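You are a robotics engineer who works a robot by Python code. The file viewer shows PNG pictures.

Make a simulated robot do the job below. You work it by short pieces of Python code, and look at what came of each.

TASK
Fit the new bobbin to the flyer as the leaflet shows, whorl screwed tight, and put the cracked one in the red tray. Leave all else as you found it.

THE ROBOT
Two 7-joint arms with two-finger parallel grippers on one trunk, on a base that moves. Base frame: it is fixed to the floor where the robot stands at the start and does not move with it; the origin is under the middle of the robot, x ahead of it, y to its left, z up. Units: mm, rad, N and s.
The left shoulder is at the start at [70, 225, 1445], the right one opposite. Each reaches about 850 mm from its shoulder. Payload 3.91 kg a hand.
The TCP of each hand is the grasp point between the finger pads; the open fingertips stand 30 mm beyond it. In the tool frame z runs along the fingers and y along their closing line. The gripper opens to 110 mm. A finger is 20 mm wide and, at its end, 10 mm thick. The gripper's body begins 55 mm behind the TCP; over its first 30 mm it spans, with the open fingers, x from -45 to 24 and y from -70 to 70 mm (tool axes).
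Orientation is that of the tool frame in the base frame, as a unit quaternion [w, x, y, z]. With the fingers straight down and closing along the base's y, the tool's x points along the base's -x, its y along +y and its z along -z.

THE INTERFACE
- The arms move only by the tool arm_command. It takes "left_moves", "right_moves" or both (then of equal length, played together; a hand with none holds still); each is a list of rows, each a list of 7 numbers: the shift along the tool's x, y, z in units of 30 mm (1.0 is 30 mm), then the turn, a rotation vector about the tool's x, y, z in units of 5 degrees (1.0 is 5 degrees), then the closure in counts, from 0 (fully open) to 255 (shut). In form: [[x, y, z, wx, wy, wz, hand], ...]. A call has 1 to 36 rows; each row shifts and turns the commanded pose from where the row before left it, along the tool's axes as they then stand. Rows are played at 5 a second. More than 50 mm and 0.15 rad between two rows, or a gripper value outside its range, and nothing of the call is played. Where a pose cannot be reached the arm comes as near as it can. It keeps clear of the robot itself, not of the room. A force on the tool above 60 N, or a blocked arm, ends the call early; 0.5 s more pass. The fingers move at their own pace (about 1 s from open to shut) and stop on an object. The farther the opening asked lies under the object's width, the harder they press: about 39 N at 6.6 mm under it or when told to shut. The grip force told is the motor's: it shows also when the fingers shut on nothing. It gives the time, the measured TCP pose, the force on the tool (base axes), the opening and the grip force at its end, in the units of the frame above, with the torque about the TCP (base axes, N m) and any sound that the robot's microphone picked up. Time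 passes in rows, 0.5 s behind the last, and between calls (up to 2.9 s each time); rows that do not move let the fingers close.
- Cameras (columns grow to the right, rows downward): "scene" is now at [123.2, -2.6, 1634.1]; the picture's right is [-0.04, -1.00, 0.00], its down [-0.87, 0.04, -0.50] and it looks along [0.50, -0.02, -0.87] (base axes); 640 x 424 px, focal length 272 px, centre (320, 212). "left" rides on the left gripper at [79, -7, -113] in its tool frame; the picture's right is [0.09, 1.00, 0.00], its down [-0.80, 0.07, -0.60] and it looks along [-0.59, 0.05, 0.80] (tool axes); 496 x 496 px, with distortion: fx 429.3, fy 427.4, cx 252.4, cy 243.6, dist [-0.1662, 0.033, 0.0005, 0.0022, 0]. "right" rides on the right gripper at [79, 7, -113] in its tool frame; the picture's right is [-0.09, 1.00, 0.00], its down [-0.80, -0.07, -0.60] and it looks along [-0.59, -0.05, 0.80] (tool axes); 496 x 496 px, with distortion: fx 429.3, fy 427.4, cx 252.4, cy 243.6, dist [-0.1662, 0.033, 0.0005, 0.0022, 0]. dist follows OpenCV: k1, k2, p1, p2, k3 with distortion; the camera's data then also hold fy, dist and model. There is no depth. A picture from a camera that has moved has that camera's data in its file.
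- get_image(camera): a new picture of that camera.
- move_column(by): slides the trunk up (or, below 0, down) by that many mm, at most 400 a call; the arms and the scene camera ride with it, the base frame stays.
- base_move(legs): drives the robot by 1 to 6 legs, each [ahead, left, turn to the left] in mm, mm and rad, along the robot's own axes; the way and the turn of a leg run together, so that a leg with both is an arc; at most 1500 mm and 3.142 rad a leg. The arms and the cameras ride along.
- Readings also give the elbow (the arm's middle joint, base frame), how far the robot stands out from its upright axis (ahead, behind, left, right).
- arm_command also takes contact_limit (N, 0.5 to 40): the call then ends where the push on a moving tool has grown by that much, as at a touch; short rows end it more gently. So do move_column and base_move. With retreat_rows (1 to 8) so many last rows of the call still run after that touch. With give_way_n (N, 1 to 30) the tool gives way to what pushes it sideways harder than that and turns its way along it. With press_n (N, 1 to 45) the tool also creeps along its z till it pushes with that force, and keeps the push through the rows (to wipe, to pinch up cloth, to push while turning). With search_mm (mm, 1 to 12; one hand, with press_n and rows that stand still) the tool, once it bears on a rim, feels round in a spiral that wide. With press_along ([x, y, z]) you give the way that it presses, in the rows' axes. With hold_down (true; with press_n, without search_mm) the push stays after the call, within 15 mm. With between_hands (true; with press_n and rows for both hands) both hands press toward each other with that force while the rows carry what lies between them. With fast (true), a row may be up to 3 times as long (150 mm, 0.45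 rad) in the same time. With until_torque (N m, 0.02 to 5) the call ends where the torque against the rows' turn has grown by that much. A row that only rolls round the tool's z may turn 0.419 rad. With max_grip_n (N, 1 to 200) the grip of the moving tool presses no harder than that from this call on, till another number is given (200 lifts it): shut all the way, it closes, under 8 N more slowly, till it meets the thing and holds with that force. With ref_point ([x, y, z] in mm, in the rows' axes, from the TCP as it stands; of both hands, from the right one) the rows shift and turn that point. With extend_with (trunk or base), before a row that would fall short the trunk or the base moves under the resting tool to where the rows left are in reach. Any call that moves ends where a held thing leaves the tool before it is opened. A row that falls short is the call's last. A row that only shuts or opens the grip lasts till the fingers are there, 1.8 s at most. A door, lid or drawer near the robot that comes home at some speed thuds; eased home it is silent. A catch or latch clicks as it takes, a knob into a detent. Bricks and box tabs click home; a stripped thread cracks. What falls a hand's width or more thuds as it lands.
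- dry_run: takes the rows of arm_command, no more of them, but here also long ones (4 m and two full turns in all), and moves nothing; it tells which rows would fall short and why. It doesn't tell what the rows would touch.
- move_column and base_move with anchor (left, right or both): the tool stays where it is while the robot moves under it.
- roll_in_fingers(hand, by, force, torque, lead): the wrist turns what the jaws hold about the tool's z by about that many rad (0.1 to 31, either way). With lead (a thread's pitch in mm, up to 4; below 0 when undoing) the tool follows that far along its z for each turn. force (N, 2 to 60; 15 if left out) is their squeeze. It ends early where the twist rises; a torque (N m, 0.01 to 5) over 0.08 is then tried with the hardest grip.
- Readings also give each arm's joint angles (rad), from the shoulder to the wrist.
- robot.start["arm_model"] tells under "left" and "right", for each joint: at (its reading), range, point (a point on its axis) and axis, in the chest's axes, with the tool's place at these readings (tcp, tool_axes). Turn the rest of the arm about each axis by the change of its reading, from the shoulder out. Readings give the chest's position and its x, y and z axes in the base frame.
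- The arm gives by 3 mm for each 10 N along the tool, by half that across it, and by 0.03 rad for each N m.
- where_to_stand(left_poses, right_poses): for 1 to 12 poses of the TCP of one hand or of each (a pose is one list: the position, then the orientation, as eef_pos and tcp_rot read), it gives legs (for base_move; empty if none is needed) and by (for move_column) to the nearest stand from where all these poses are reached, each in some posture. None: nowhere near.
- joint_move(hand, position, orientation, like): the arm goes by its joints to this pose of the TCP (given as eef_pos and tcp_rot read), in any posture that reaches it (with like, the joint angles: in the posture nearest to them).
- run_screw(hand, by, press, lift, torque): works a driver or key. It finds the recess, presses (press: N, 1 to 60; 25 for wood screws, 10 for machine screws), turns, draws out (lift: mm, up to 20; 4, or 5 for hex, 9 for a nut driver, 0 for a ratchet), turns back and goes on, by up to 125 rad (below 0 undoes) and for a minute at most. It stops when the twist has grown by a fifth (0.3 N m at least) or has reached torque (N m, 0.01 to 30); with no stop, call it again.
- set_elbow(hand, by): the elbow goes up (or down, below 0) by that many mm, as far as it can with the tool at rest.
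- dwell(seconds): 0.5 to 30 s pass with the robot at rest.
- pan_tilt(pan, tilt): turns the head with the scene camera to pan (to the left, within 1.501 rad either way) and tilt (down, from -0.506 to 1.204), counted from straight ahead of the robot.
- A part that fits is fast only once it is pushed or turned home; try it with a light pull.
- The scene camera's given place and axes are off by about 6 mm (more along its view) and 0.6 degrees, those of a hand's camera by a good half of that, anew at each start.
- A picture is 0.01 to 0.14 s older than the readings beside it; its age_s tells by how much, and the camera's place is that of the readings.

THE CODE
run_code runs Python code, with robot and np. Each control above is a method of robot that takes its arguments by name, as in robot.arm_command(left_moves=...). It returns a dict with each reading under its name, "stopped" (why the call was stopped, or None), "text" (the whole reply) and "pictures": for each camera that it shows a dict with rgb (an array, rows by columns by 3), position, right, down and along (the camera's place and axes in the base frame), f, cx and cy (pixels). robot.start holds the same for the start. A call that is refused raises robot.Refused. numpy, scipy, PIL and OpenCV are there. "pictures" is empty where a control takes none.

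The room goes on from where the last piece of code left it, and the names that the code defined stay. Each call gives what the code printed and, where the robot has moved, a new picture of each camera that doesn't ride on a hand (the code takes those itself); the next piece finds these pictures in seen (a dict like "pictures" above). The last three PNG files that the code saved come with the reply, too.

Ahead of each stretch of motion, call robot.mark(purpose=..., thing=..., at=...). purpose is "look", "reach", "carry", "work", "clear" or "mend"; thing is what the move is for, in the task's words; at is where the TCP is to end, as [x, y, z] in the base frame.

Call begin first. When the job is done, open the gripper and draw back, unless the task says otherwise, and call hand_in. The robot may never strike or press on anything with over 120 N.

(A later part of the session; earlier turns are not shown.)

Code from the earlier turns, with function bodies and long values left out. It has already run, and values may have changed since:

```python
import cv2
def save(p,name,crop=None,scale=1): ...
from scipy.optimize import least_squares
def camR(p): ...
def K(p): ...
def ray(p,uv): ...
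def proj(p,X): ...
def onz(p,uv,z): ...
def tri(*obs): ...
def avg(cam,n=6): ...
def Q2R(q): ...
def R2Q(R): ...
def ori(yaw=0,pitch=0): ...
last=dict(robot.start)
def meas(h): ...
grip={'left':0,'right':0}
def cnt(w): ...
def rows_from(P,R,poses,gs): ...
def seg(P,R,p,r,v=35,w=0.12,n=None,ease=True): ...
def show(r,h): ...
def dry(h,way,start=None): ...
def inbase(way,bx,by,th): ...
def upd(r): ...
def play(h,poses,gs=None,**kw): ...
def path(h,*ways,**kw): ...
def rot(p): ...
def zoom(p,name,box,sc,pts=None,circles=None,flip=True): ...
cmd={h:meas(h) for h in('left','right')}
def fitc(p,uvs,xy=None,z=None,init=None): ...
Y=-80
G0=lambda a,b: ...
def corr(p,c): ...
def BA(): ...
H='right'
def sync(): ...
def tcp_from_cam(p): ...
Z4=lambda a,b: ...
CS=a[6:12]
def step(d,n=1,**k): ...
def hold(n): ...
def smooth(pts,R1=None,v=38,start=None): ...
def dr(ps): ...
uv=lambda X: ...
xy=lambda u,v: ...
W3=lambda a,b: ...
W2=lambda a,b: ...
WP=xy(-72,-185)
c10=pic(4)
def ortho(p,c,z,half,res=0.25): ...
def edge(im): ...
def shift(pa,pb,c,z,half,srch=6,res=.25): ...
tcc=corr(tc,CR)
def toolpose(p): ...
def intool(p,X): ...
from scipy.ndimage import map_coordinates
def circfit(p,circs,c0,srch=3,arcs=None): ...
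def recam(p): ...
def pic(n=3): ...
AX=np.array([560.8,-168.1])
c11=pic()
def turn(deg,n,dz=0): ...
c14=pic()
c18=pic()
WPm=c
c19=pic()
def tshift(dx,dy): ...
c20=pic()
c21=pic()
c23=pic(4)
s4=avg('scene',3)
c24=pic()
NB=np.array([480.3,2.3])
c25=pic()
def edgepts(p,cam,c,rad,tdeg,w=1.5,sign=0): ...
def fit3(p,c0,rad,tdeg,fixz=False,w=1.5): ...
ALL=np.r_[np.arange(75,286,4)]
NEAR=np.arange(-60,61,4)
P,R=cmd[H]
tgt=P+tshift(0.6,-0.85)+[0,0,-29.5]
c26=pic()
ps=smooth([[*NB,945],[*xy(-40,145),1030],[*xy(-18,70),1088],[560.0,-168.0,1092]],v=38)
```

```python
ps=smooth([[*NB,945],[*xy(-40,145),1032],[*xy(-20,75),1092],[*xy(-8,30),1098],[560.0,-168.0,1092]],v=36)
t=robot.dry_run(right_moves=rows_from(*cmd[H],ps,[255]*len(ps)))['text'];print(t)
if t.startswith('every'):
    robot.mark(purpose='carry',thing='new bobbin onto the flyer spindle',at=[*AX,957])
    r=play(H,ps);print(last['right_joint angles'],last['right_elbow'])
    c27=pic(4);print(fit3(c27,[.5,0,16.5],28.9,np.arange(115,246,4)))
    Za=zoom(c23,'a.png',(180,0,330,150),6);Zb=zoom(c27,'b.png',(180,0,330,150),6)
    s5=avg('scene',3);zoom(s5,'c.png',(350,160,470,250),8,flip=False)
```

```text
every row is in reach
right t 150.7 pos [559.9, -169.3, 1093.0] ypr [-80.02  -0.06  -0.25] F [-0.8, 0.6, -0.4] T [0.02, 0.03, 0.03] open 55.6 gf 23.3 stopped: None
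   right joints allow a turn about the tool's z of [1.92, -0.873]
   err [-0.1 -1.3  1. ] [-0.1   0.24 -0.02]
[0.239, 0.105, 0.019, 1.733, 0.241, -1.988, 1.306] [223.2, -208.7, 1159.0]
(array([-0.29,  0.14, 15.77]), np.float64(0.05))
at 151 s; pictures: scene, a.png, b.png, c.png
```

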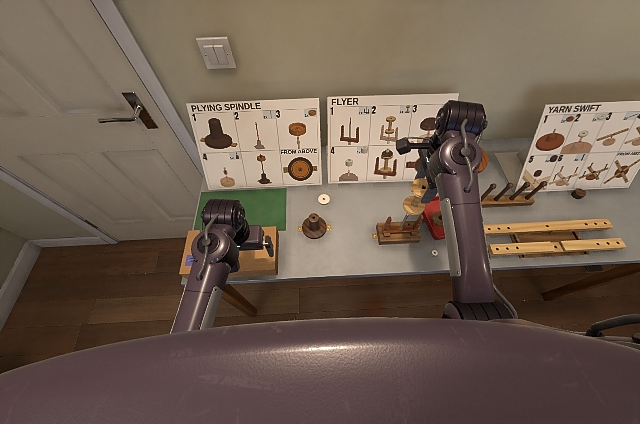

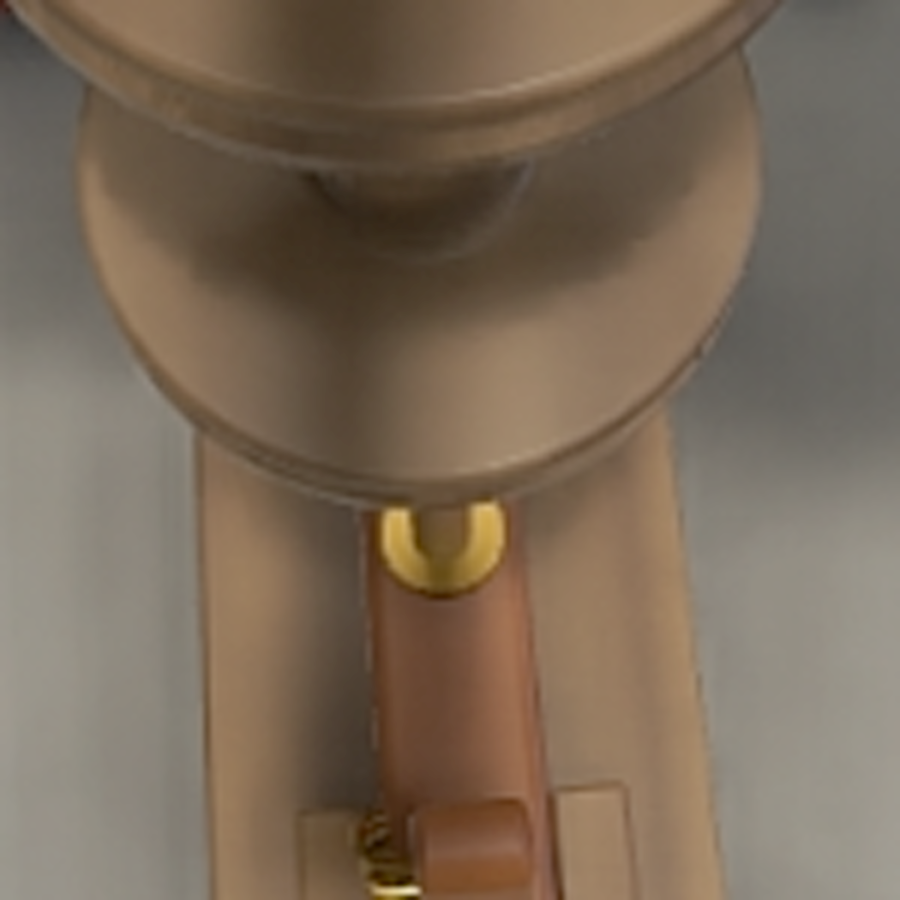

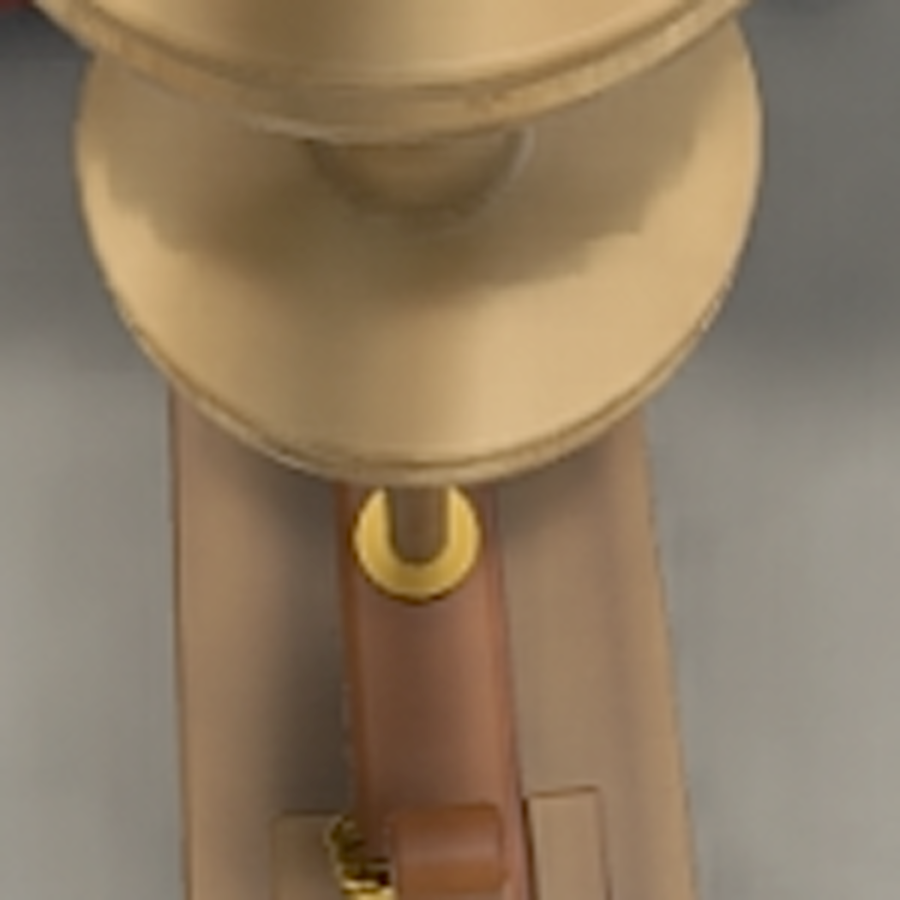

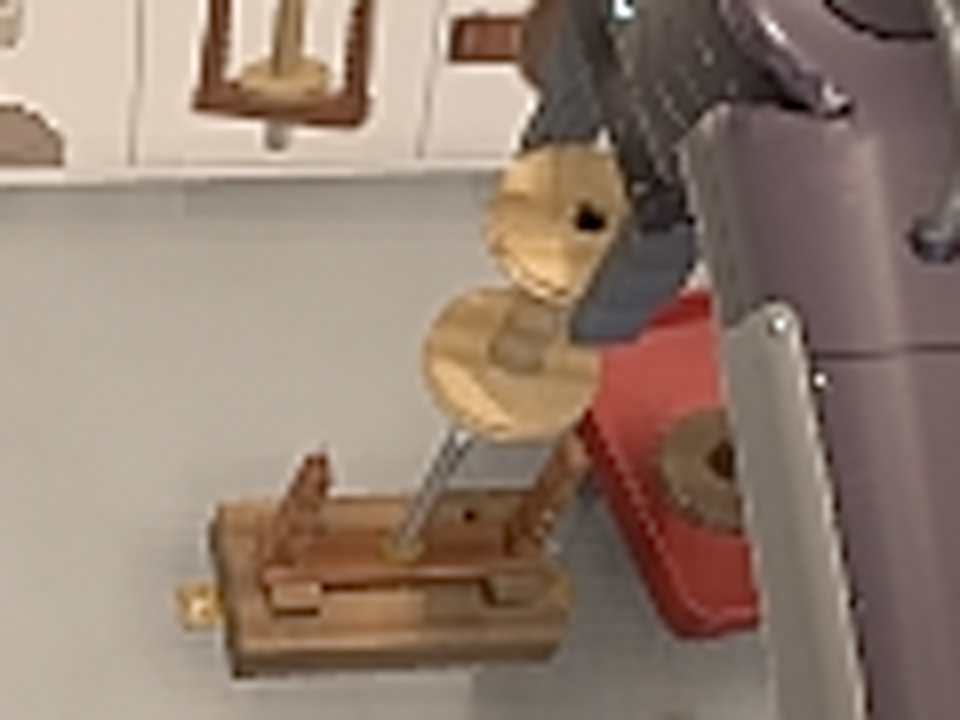

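```python
for p,q in ((c23,Za(442,537)),(c27,Zb(418,540))):
    X=onz(p,q,850.5);print(X,intool(p,X),intool(p,[*X[:2],980]))
S4=corr(s4,CS);S5=corr(s5,CS)
print(shift(S4,S5,xy(-10,14),996,18),shift(S4,S5,xy(0,12),1076,18),shift(S4,S5,xy(-20,40),835,25))
```

```text
[ 560.43 -165.93  850.5 ] [  2.84  -0.87 240.6 ] [  2.97  -0.31 111.1 ]
[ 560.75 -166.82  850.5 ] [  2.55   2.32 242.49] [  2.41   1.76 112.99]
(array([-0.5 , -1.75]), 0.5) (array([ 0.25, -1.75]), 0.68) (array([0., 0.]), 0.95)
at 151 s; pictures: none, as the robot has not moved
```

```python
P,R=cmd[H];p1=P+tshift(2.0,1.3)+[0,0,-4]
ps=[(p1,R)]+seg(p1,R,p1+[0,0,-56],R,n=10,ease=False)
r=play(H,ps,contact_limit=4)
c28=pic(3);print(fit3(c28,[.5,0,16.5],28.9,np.arange(115,246,4)))
zoom(c28,'a.png',(110,0,380,320),3)
```

```text
right t 153.5 pos [561.1, -167.1, 1032.8] ypr [-80.02  -0.13  -0.34] F [0.9, -2.1, 0.1] T [-0.1, 0.0, 0.02] open 55.6 gf 22.8 stopped: None
   right joints allow a turn about the tool's z of [2.443, -1.047]
   err [ 0.17 -1.3   0.8 ] [-0.19  0.31 -0.02]
(array([-0.48,  0.08, 15.99]), np.float64(0.05))
at 153 s; pictures: scene, a.png
```

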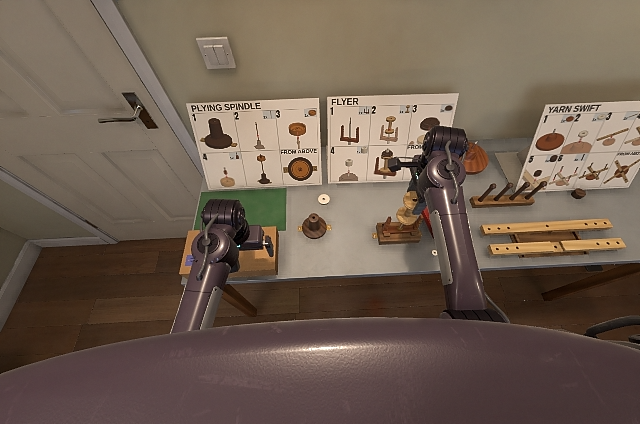

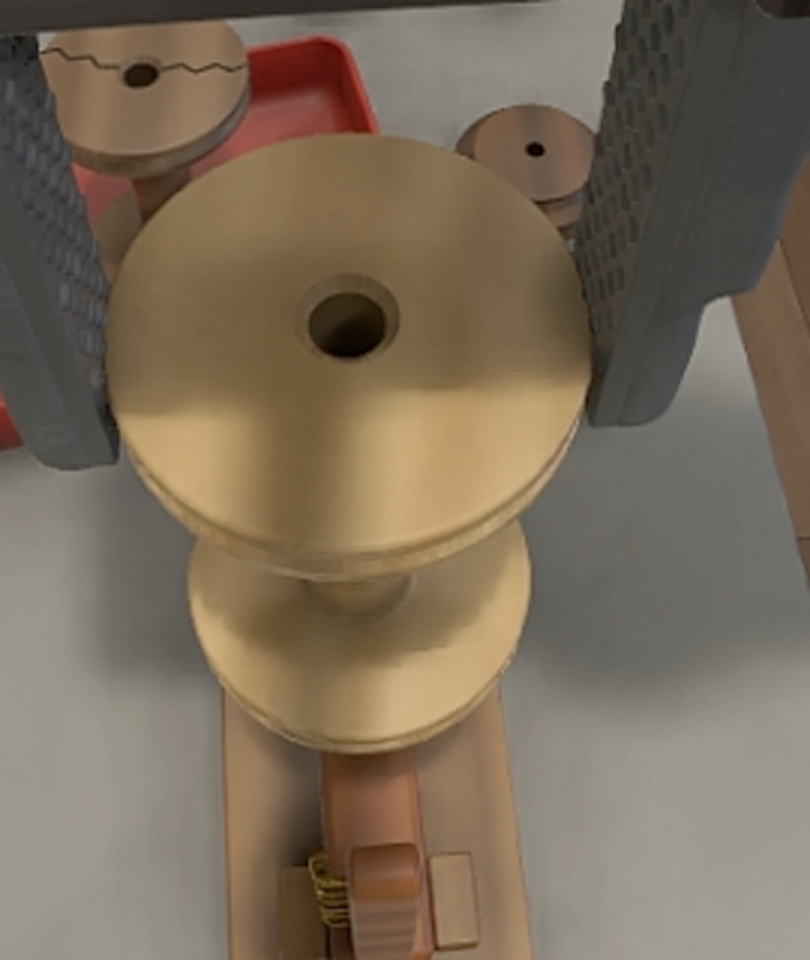

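```python
P,R=cmd[H];p1=P+[0.1,-0.7,-8];p2=np.r_[p1[:2],961]
ps=[(p1,R)]+seg(p1,R,p2,R,n=8,ease=False)+seg(p2,R,p2+[0,0,-10],R,n=6,ease=False)
r=play(H,ps,contact_limit=5)
c29=pic(3);print(fit3(c29,[.5,0,16.5],28.9,np.arange(115,246,4)))
zoom(c29,'a.png',(110,0,380,320),3)
```

```text
right t 158.0 pos [561.3, -167.2, 956.3] ypr [-80.02   0.03  -0.32] F [-0.5, 0.4, -0.1] T [0.02, -0.05, 0.0] open 55.6 gf 23.0 stopped: stopped in row 15 (right hand): the force on the tool changed by as much as was asked; the commanded pose now lies on the row's line, as far along as the tool got
   right joints allow a turn about the tool's z of [2.793, -5.76]
   stopped in row 15 (right hand) the force on the tool changed by as much as was asked; the commanded pose now lies on the row's line, as far along as the tool got
   err [ 0.27 -0.7   5.3 ] [-0.03  0.32 -0.02]
(array([-0.92,  0.1 , 16.35]), np.float64(0.1))
at 158 s; pictures: scene, a.png
```

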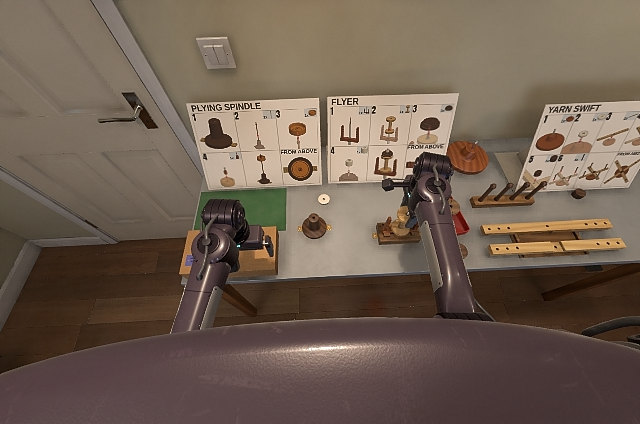

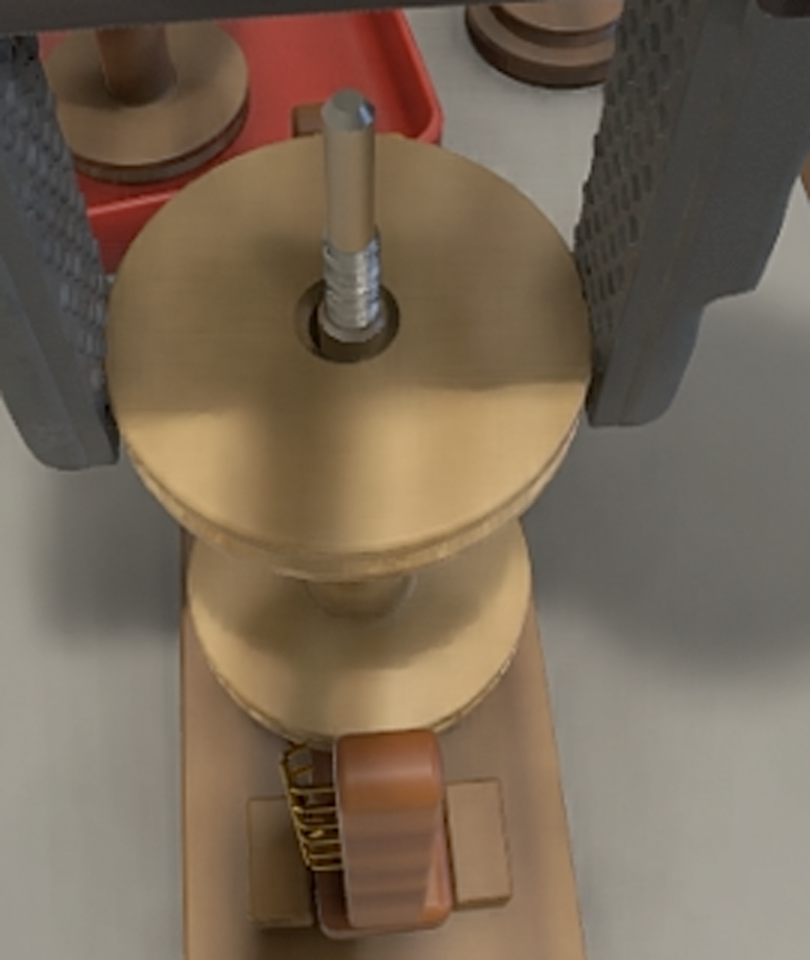

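```python
e=[onz(c24,W3(*q),831) for q in ((712,272),(815,500))];d=e[1]-e[0];d/=np.linalg.norm(d)
w=onz(c24,W3(885,301),817.4);print(e,w,np.linalg.norm(np.cross((w-e[0])*[1,1,0],d)))
NB_G=meas(H)
robot.mark(purpose='clear',thing='new bobbin',at=[*AX,995])
r=play(H,hold(2)+step([0,0,38],2),cnt(68))
c30=pic(3);zoom(c30,'b.png',(140,0,360,260),4);print(fit3(c30,[-.5,0,54],28.9,ALL))
robot.mark(purpose='reach',thing='whorl',at=[*WPm,831])
YW=-125
ps=smooth([[*xy(-4,-8),1022],[*xy(-34,-75),1020],[*xy(-68,-172),945],[522.3,-362.8,900],[522.3,-362.8,862]],R1=ori(YW),v=38)
t=robot.dry_run(right_moves=rows_from(*cmd[H],ps,[255]*len(ps)))['text'];print(t)
if t.startswith('every'):
    r=play(H,ps,cnt(65))
    c31=pic(3);c,s_=circfit(c31,[(817.4,20.8),(810.4,26.5)],WP);print(c,intool(c31,[*c,810]))
    zoom(c31,'a.png',(60,20,430,320),3,circles=[[*c,817.4,20.8],[*c,810.4,26.5]])
```

```text
[array([ 575.4, -359.5,  831. ]), array([ 554.48, -299.21,  831.  ])] [ 522.17 -362.28  817.4 ] 51.19943434788807
right t 159.9 pos [560.8, -166.2, 995.8] ypr [-80.02   0.03  -0.32] F [0.0, -0.3, 0.8] T [-0.02, 0.01, 0.03] open 67.9 gf 0.0 stopped: None
   right joints allow a turn about the tool's z of [2.618, -1.222]
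   err [-0.5  1.   1.5] [0. 0. 0.]
(array([-1.44, -0.59, 56.26]), np.float64(0.1))
every row is in reach
right t 162.6 pos [523.4, -361.4, 863.2] ypr [-124.82    0.41    0.21] F [-0.3, 0.7, -0.6] T [0.05, 0.03, -0.02] open 65.0 gf 0.1 stopped: None
   right joints allow a turn about the tool's z of [3.665, -6.283]
   err [1.1 1.4 1.2] [ 0.21 -0.41  0.18]
[ 522.42 -362.79] [-2.08 -0.21 53.19]
at 163 s; pictures: scene, b.png, a.png
```

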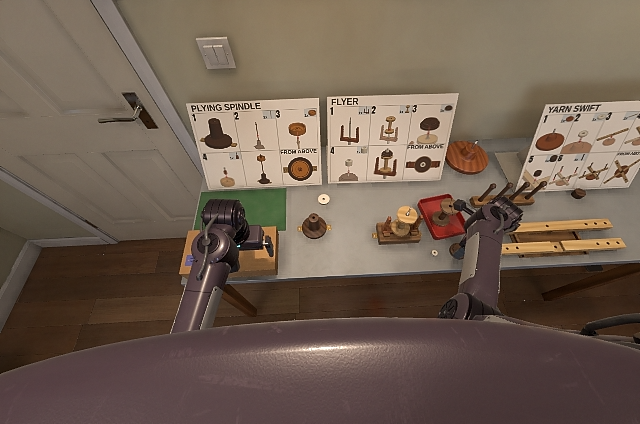

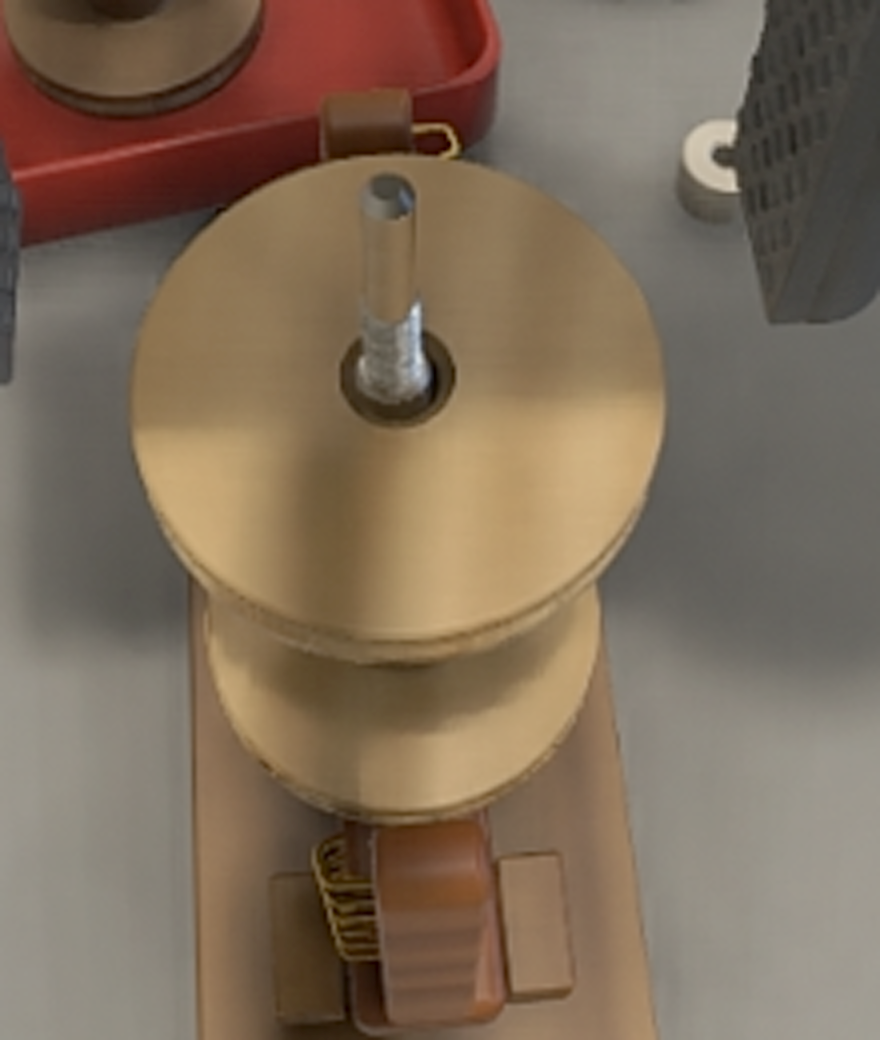

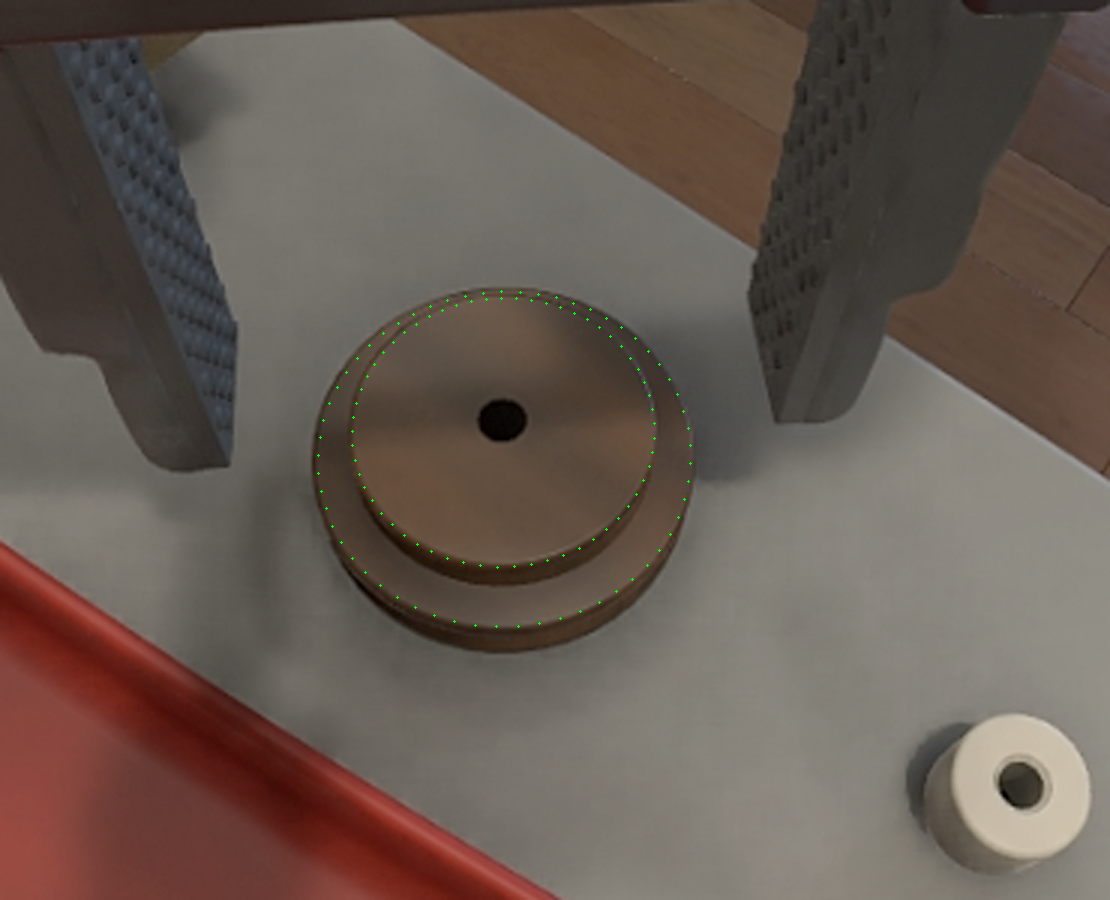

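```python
SIDE=np.r_[np.arange(72,150,3),np.arange(212,290,3)]
def hole(p,z,guess):
    q=proj(tcc,guess)[0];x0,y0=int(q[0])-16,int(q[1])-16
    g=p['rgb'][y0:y0+33,x0:x0+33].astype(float).sum(2);m=g<(np.percentile(g,5)+np.percentile(g,75))/2
    yy,xx=np.nonzero(m);o,v=ray(tcc,(x0+xx.mean(),y0+yy.mean()));return o+v*(z-o[2])/v[2]
for n,p,c0,zr in (('c10',c10,[-1.5,-.3,49],1002.2-952.8),('c11',c11,[.2,-.2,20.2],972.9-952.8),('c14',c14,[1.2,.5,20.7],975-954.3),('c18',c18,[-1,.8,50.5],861.5-810.4),('c31',c31,[-1.5,-.2,51.5],863.2-810.4)):
    f=fit3(p,c0,26.9,SIDE,w=1.);print(n,f,round(zr,1),hole(p,f[0][2]-7,f[0]-[0,0,7]))
```

```text
c10 (array([-0.82, -0.15, 49.11]), np.float64(0.06)) 49.4 [ 0.31  0.83 42.11]
c11 (array([ 0.11, -0.03, 21.  ]), np.float64(0.05)) 20.1 [ 1.41  1.22 14.  ]
c14 (array([ 0.9 ,  0.48, 21.62]), np.float64(0.03)) 20.7 [ 3.11  1.92 14.62]
c18 (array([-0.25,  1.19, 49.31]), np.float64(0.04)) 51.1 [-0.8   1.12 42.31]
c31 (array([-1.57,  0.15, 51.25]), np.float64(0.09)) 52.8 [-1.9  -0.09 44.25]
at 163 s; pictures: none, as the robot has not moved
```

```python
P,R=cmd[H];tgt=P+R.apply([-1.4,0.1,30.0])
ps=path(H,(tgt,R,dict(n=4)))
r=play(H,ps)
c32=pic(3);f=fit3(c32,[0,0,21],26.9,SIDE,w=1.2);print(f)
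if abs(f[0][0])<1.3 and f[0][2]<23:
    r=play(H,hold(4),255,max_grip_n=25)
    c33=pic(3);print(fit3(c33,[0,0,21],26.9,np.r_[np.arange(110,150,2),np.arange(212,250,2)],w=1.))
    zoom(c33,'a.png',(110,0,380,320),3)
```

```text
right t 163.9 pos [522.3, -362.1, 832.2] ypr [-124.72    0.36    0.06] F [-0.1, -0.6, 0.6] T [-0.01, -0.01, -0.01] open 65.0 gf 0.0 stopped: None
   right joints allow a turn about the tool's z of [3.491, -6.283]
   err [0.72 1.9  0.2 ] [ 0.26 -0.25  0.28]
(array([ 0.58,  0.01, 20.75]), np.float64(0.1))
right t 165.7 pos [522.2, -361.9, 831.7] ypr [-124.82    0.46   -0.15] F [0.2, -0.6, 0.3] T [-0.01, -0.02, -0.01] open 53.0 gf 22.2 stopped: None
   left_mean force [0.09, 0.15, 0.09]
   right_mean force [-0.13, -0.08, -0.02]
   right joints allow a turn about the tool's z of [3.491, -6.283]
   err [ 0.62  2.1  -0.3 ] [ 0.46 -0.15  0.18]
(array([-1.66,  0.23, 22.25]), np.float64(0.05))
at 166 s; pictures: scene, a.png
```

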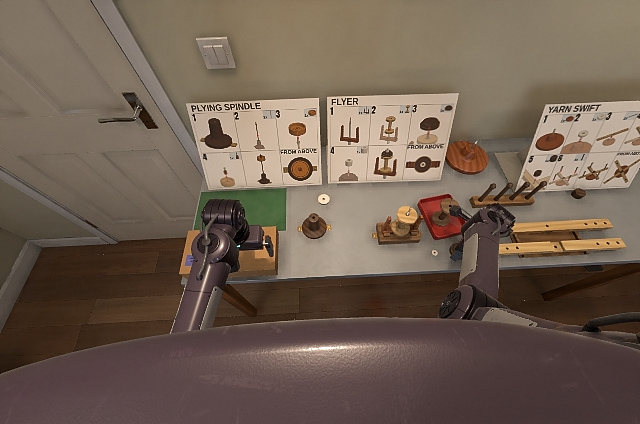

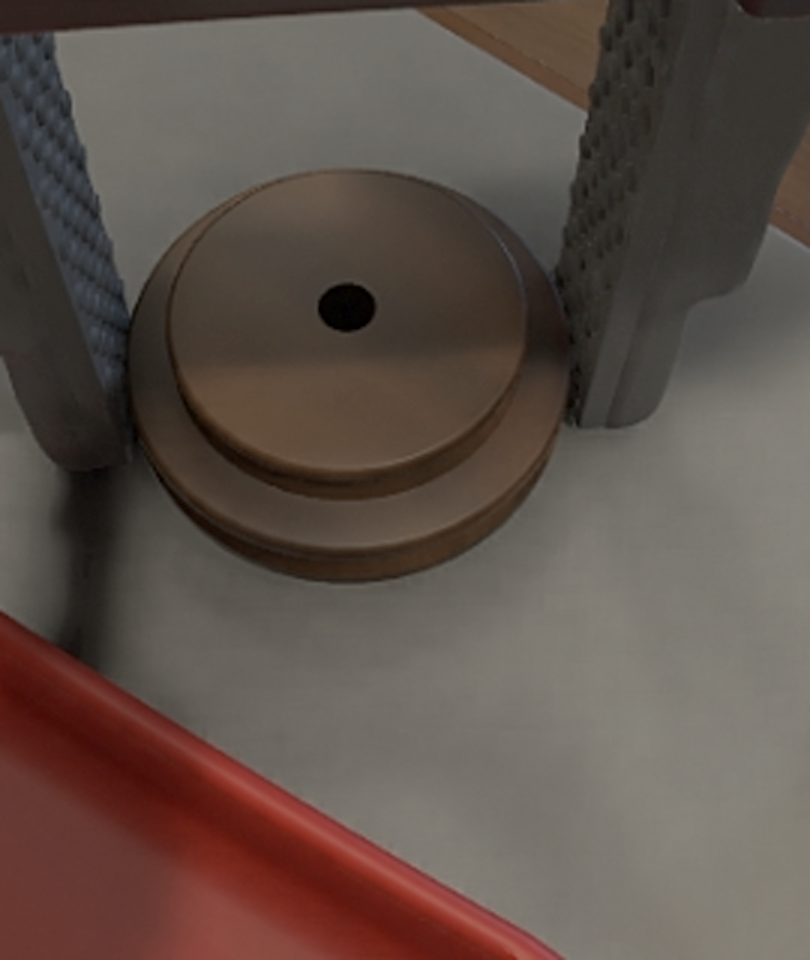

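```python
robot.mark(purpose='carry',thing='whorl onto the spindle',at=[*AX,980])
P,R=cmd[H];cmd[H]=(P+[0.6,1.5,0.3],R)   # take up the standing difference between aim and reading
P=cmd[H][0]
ps=smooth([[*P[:2],890],[*xy(-68,-172),950],[*xy(-35,-80),1020],[*xy(-8,-16),1028],[560.8,-167.8,1017]],R1=ori(Y),v=36)
r=play(H,ps)
c34=pic(4)
Z30=zoom(c30,'b.png',(140,0,360,260),4);tip30=onz(c30,Z30(386,187),978.5)
print('tip in c30',intool(c30,tip30))
for n,p in (('c34',c34),):
    a1=shift(c30,p,xy(0,24),937,9,res=.125);a2=shift(c30,p,xy(0,48),918,7,res=.125);a3=shift(c30,p,[537,-130],842,9,res=.125);print(a1,a2,a3)
    for a_ in (a1,a2,a3): print(intool(p,tip30+np.r_[a_[0],0]))
print('hole',hole(c34,14,[0,0,14]))
Z34=zoom(c34,'a.png',(110,0,380,320),3)
```

```text
right t 168.7 pos [560.0, -168.3, 1015.9] ypr [-80.02   0.31   0.19] F [0.2, 0.3, 0.5] T [0.03, 0.02, -0.01] open 53.0 gf 22.6 stopped: None
   right joints allow a turn about the tool's z of [2.443, -1.222]
   err [-0.8 -0.5 -1.1] [ 0.34 -0.13 -0.02]
tip in c30 [-1.04 -0.21 17.3 ]
(array([-0.5 ,  0.38]), 0.72) (array([0.12, 0.62]), 0.71) (array([0.12, 0.62]), 0.91)
[ 1.15  0.29 37.41]
[ 1.29  0.95 37.41]
[ 1.29  0.95 37.41]
hole [-0.82  0.09 14.  ]
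at 169 s; pictures: scene, b.png, a.png
```

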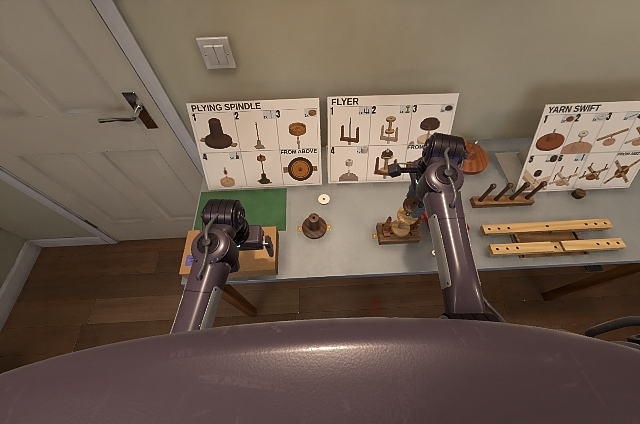

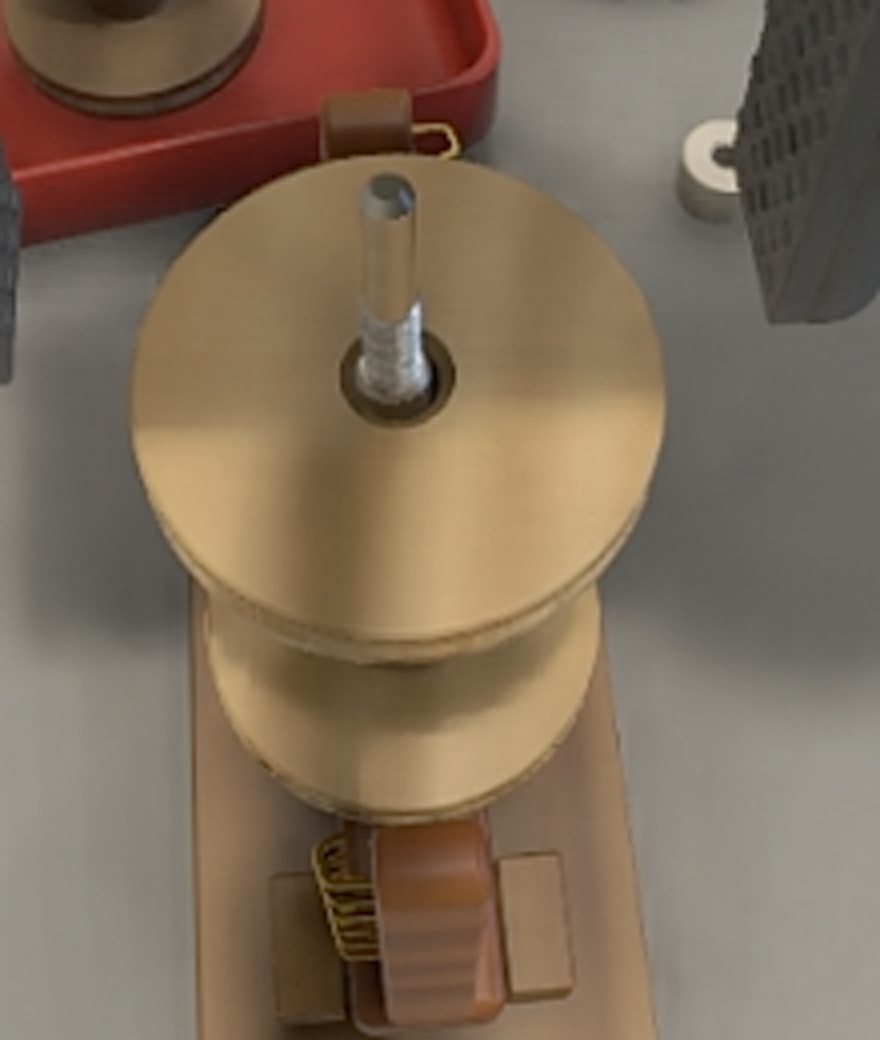

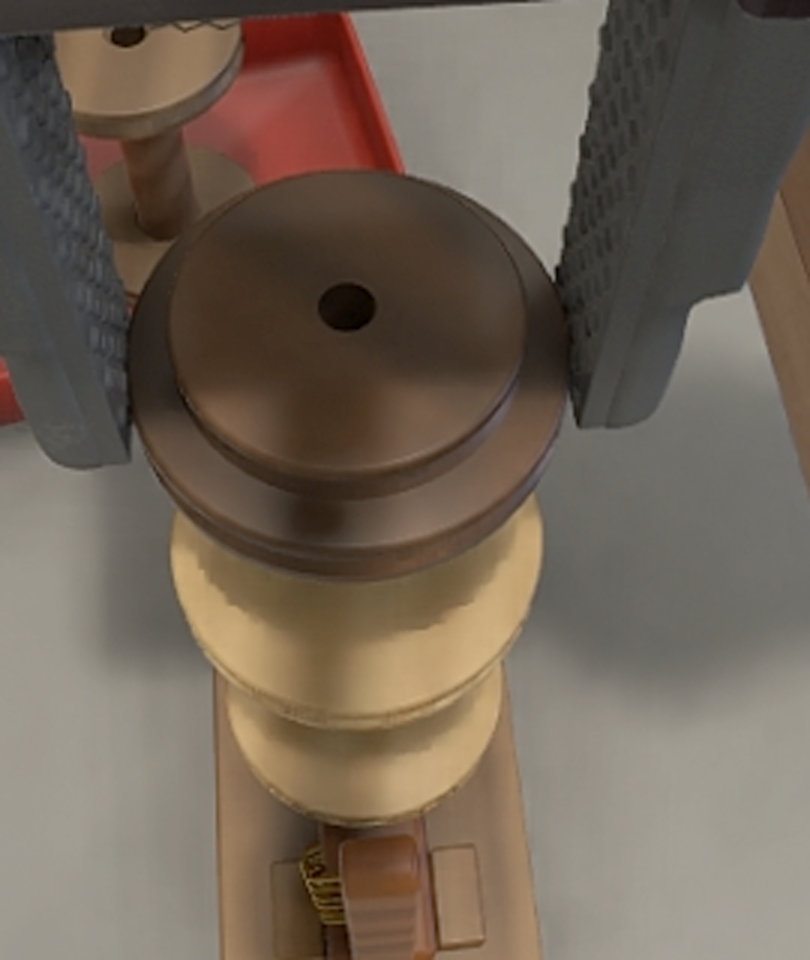

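```python
P,R=cmd[H];p1=P+tshift(1.6,0.7)+[0,0,-2];p2=np.r_[p1[:2],986]
ps=[(p1,R)]+seg(p1,R,p2,R,n=10,ease=False)+seg(p2,R,p2+[0,0,-10],R,n=7,ease=False)
r=play(H,ps,contact_limit=4)
c35=pic(3);zoom(c35,'a.png',(110,0,380,320),3)
```

```text
right t 172.6 pos [559.6, -167.5, 977.4] ypr [-80.02   0.31   0.19] F [1.0, -1.4, 2.1] T [-0.07, 0.09, 0.05] open 53.0 gf 22.6 stopped: None
   right joints allow a turn about the tool's z of [2.618, -1.92]
   err [-1.61 -1.4   1.4 ] [ 0.34 -0.13 -0.02]
at 173 s; pictures: scene, a.png
```

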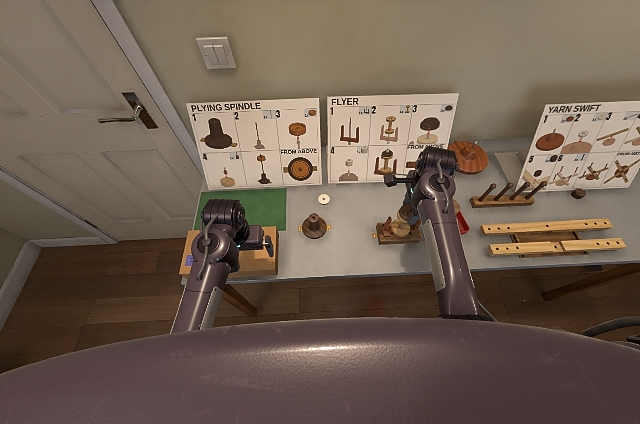

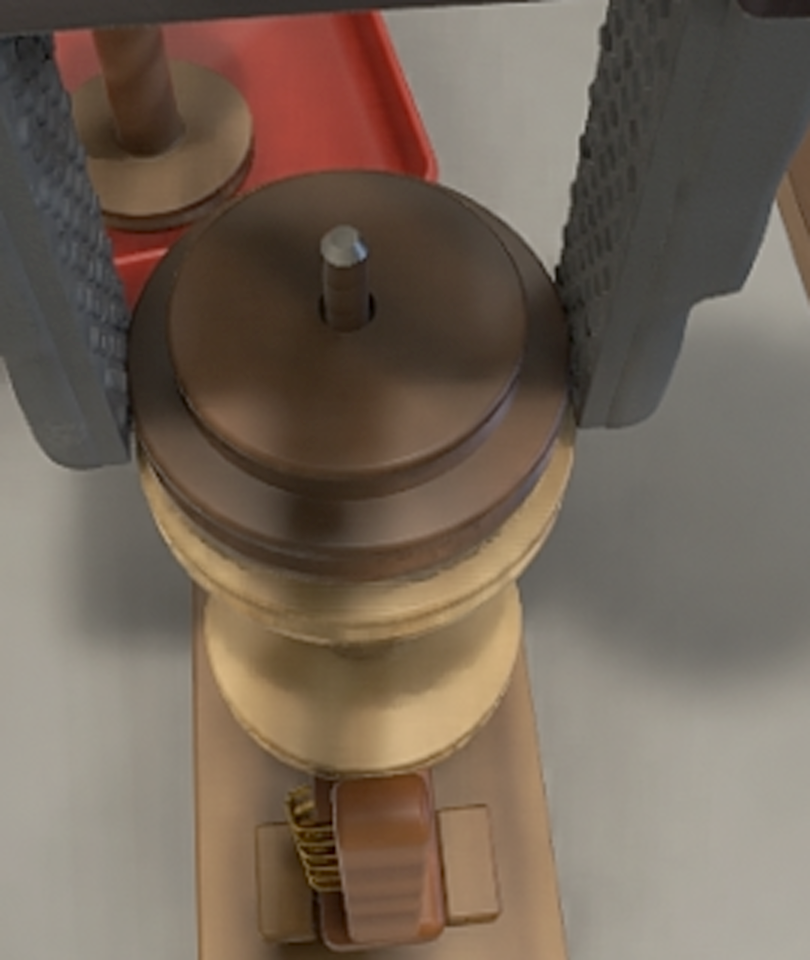

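```python
robot.mark(purpose='work',thing='screw the whorl tight',at=[*AX,973])
P,R=cmd[H]
ps=[(p+[0.1,-0.5,0],r_) for p,r_ in turn(-135,9)]
keep=ps[-1]
r=play(H,ps,press_n=4,until_torque=0.4)
c36=pic(3);zoom(c36,'a.png',(110,0,380,320),3)
```

```text
right t 174.9 pos [559.9, -167.0, 977.7] ypr [144.72   0.11  -0.03] F [0.5, -1.4, 2.8] T [-0.01, -0.07, 0.04] open 53.0 gf 22.8 stopped: None
   right joints allow a turn about the tool's z of [0.349, -6.283]
   err [-1.41 -0.4   1.7 ] [-0.03 -0.11 -0.28]
at 175 s; pictures: scene, a.png
```

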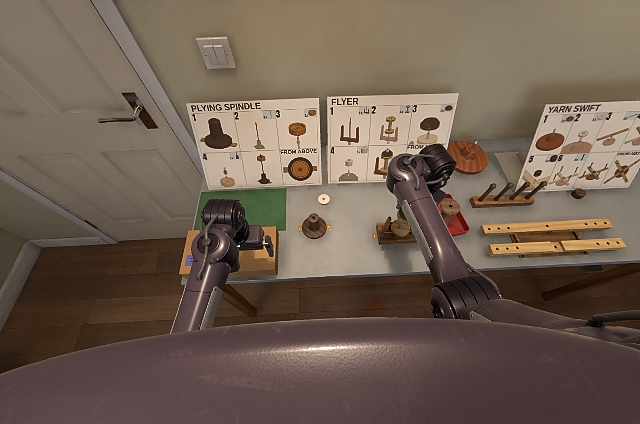

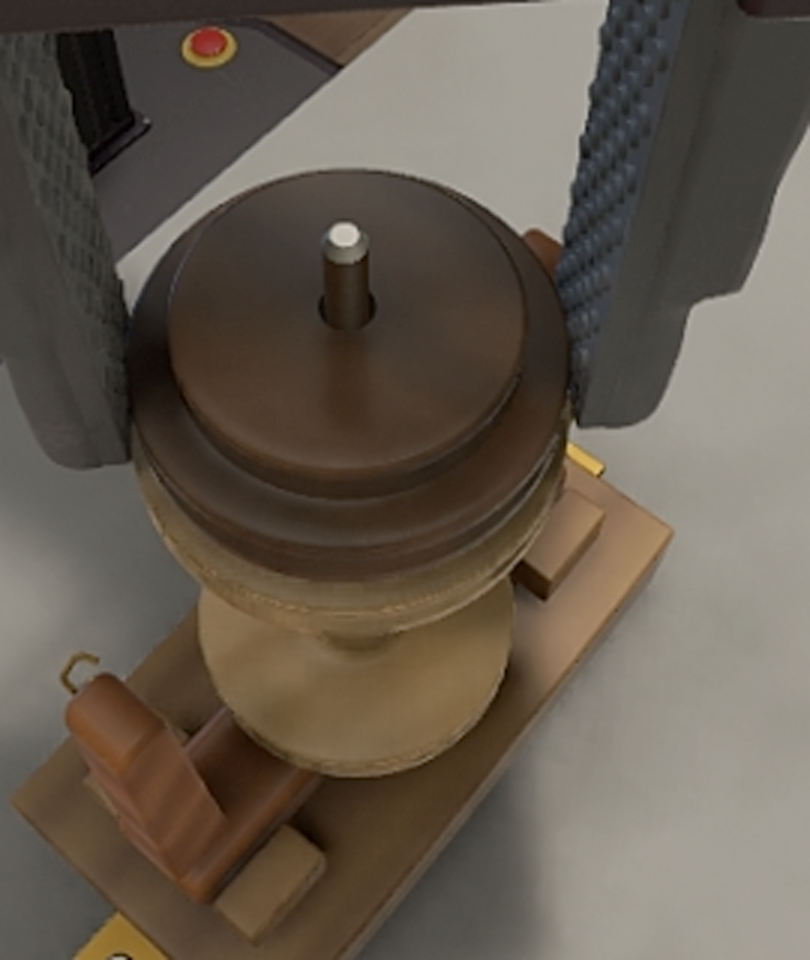

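```python
r=robot.roll_in_fingers(hand='right',by=28,force=20,torque=0.6,lead=1.0);upd(r);show(r,H);print(r['text'][-300:])
sync();grip[H]=cnt(r['right_opening'])
c37=pic();Z37=zoom(c37,'a.png',(110,0,380,320),3)
```

```text
right t 243.2 pos [558.5, -167.3, 980.0] ypr [-72.85   0.18   0.44] F [-0.1, -1.0, 0.8] T [0.01, 0.02, -0.02] open 67.5 gf 0.0 stopped: None
   left_mean force [-0.16, 0.06, -0.09]
   right_mean force [0.15, -0.05, 0.01]
   fingers rolled 23.667
   strokes 10
(down, up): [-940.0, 0.0]
robot x, y, heading: [16.0, 17.1, 0.18]
stands out: [557.0, 265.0, 283.0, 326.0]
chest position: [23.0, 16.8, 1445.5]
chest axes: [[0.9847, 0.1743, -0.0029], [-0.1743, 0.9847, 0.0003], [0.0029, 0.0002, 1.0]]
head pan, tilt: [-0.042, 1.047]
fingers rolled: 23.667
strokes: 10
at 243 s; pictures: scene, a.png
```

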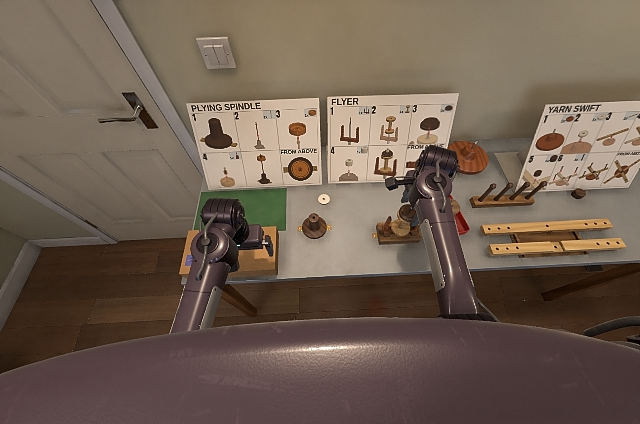

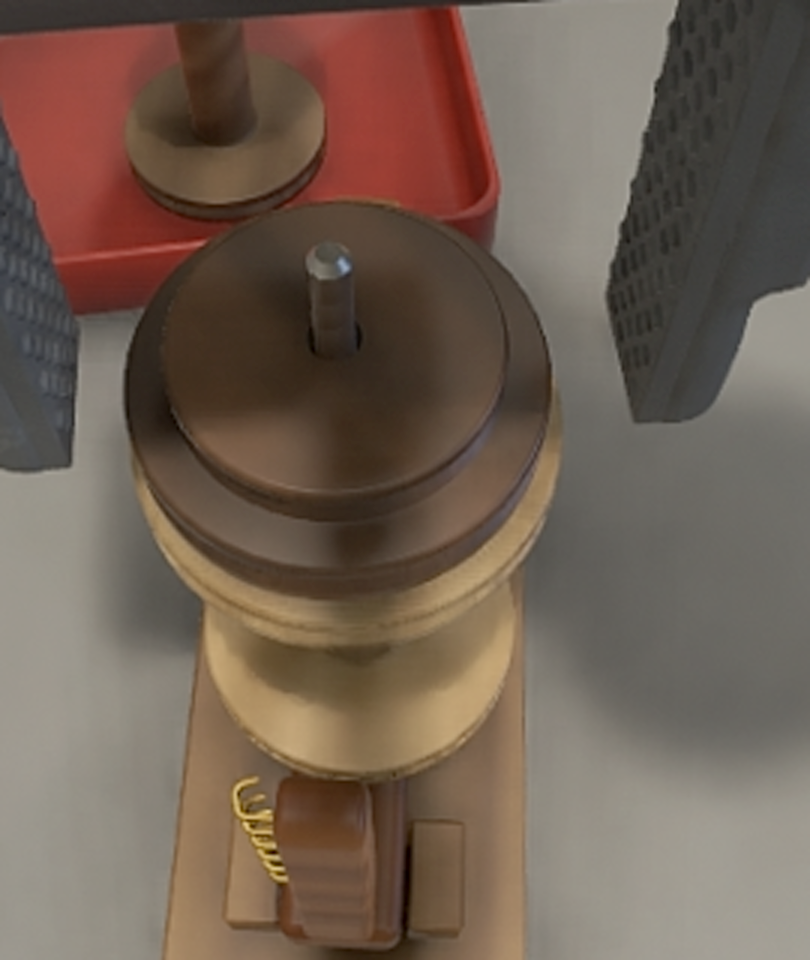

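```python
print(r['text'])
f=fit3(c37,[0.5,1.5,27.5],26.9,SIDE,w=1.);print(f)
Za=zoom(c11,'a.png',(235,195,295,265),12);Zb=zoom(c37,'b.png',(240,185,300,255),12)
```

```text
t: 243.2
left_eef_pos: [387.4, 261.5, 963.4]
left_tcp_rot: [-0.002, -0.088, 0.996, 0.0]
left_force: [-0.8, 0.2, 0.2]
left_mean force: [-0.16, 0.06, -0.09]
left_wrist_torque: [0.01, -0.04, 0.06]
left_opening: 110.3
left_grip_force: 0.1
left_joint angles: [-0.147, 0.026, -0.152, 1.801, 0.052, -1.649, 0.101]
left_elbow: [23.1, 250.8, 1147.3]
right_eef_pos: [558.5, -167.3, 980.0]
right_tcp_rot: [0.001, 0.594, 0.805, 0.004]
right_force: [-0.1, -1.0, 0.8]
right_mean force: [0.15, -0.05, 0.01]
right_wrist_torque: [0.01, 0.02, -0.02]
right_opening: 67.5
right_grip_force: 0.0
right_joint angles: [0.173, 0.04, 0.019, 1.504, 0.414, -1.674, 1.009]
right_elbow: [199.2, -192.8, 1153.1]
trunk travel left (down, up): [-940.0, 0.0]
robot x, y, heading: [16.0, 17.1, 0.18]
stands out: [557.0, 265.0, 283.0, 326.0]
chest position: [23.0, 16.8, 1445.5]
chest axes: [[0.9847, 0.1743, -0.0029], [-0.1743, 0.9847, 0.0003], [0.0029, 0.0002, 1.0]]
head pan, tilt: [-0.042, 1.047]
fingers rolled: 23.667
strokes: 10
(array([-0.61,  1.53, 28.04]), np.float64(0.05))
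at 243 s; pictures: a.png, b.png
```

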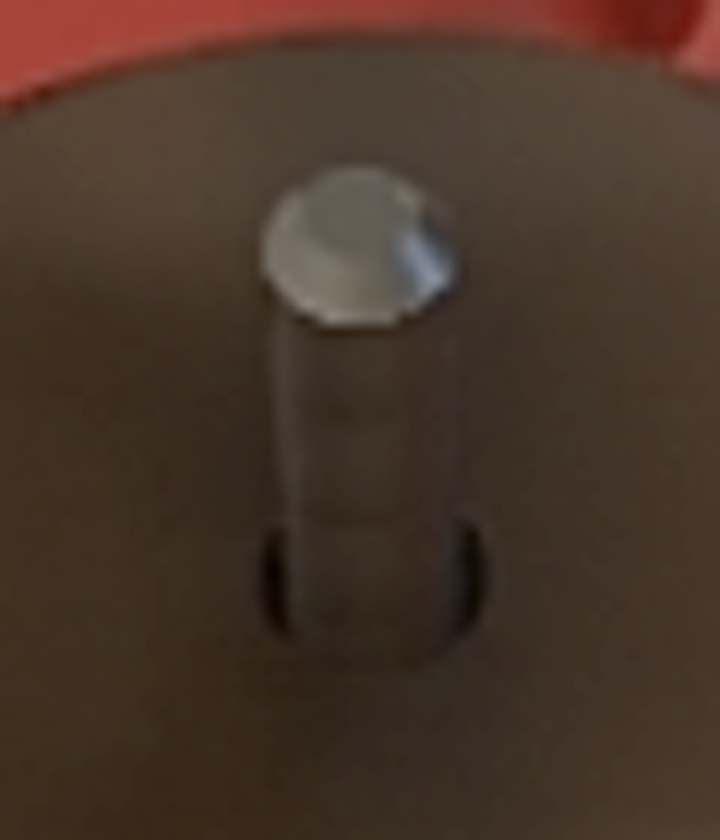

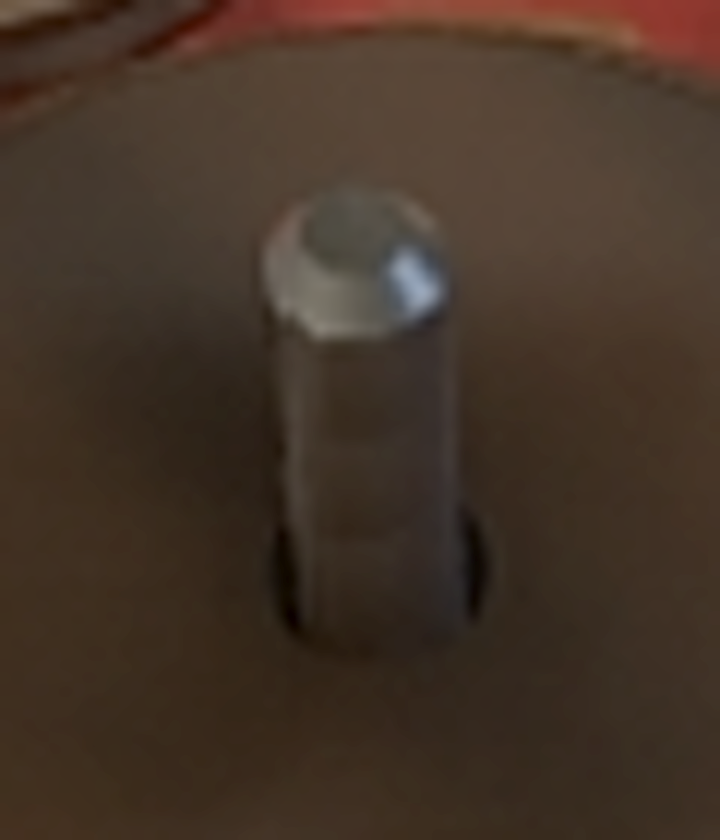

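```python
def prot(tip,hol,z):
    o,v=ray(tcc,hol);Hh=o+v*(z-o[2])/v[2];o,v=ray(tcc,tip);T_=o+v*(Hh[0]-o[0])/v[0];return Hh,round(z-T_[2],2)
print(prot(Za(358,215),Za(375,580),14.0),prot(Zb(354,232),Zb(381,575),21.04))
```

```text
(array([-0.41, -0.12, 14.  ]), np.float64(17.84)) (array([-0.93,  1.64, 21.04]), np.float64(18.11))
at 243 s; pictures: none, as the robot has not moved
```

```python
P,R=cmd[H];tgt=P+R.apply([-0.7,1.55,6.3])
ps=seg(P,R,tgt,ori(-72.85),n=2,ease=False)
r=play(H,ps+[ps[-1]]*4,[grip[H]]*2+[255]*4,max_grip_n=24)
c38=pic(3)
r=play(H,turn(-27,30),until_torque=0.5)
c39=pic(3);zoom(c38,'a.png',(110,0,380,320),3);zoom(c39,'b.png',(110,0,380,320),3)
```

```text
right t 245.6 pos [561.5, -168.1, 973.4] ypr [-72.91  -0.2   -0.28] F [-0.9, 0.1, 0.1] T [0.0, -0.01, 0.05] open 52.3 gf 21.8 stopped: None
   left_mean force [0.32, -0.24, 0.24]
   right_mean force [-0.01, 0.09, -0.03]
   right joints allow a turn about the tool's z of [2.793, -5.585]
   err [ 1.27 -0.62 -0.31] [-0.28  0.2  -0.06]
right t 246.6 pos [561.6, -168.0, 973.4] ypr [-73.49  -0.11  -0.34] F [-0.1, 0.3, 1.0] T [0.04, 0.01, 0.0] open 52.4 gf 22.1 stopped: stopped in row 3 (right hand): the torque grew by the amount asked; the commanded pose is now the measured one
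   right joints allow a turn about the tool's z of [2.793, -5.585]
   stopped in row 3 (right hand) the torque grew by the amount asked; the commanded pose is now the measured one
   err [ 1.37 -0.52 -0.31] [-0.13  0.34 26.36]
at 247 s; pictures: scene, a.png, b.png
```

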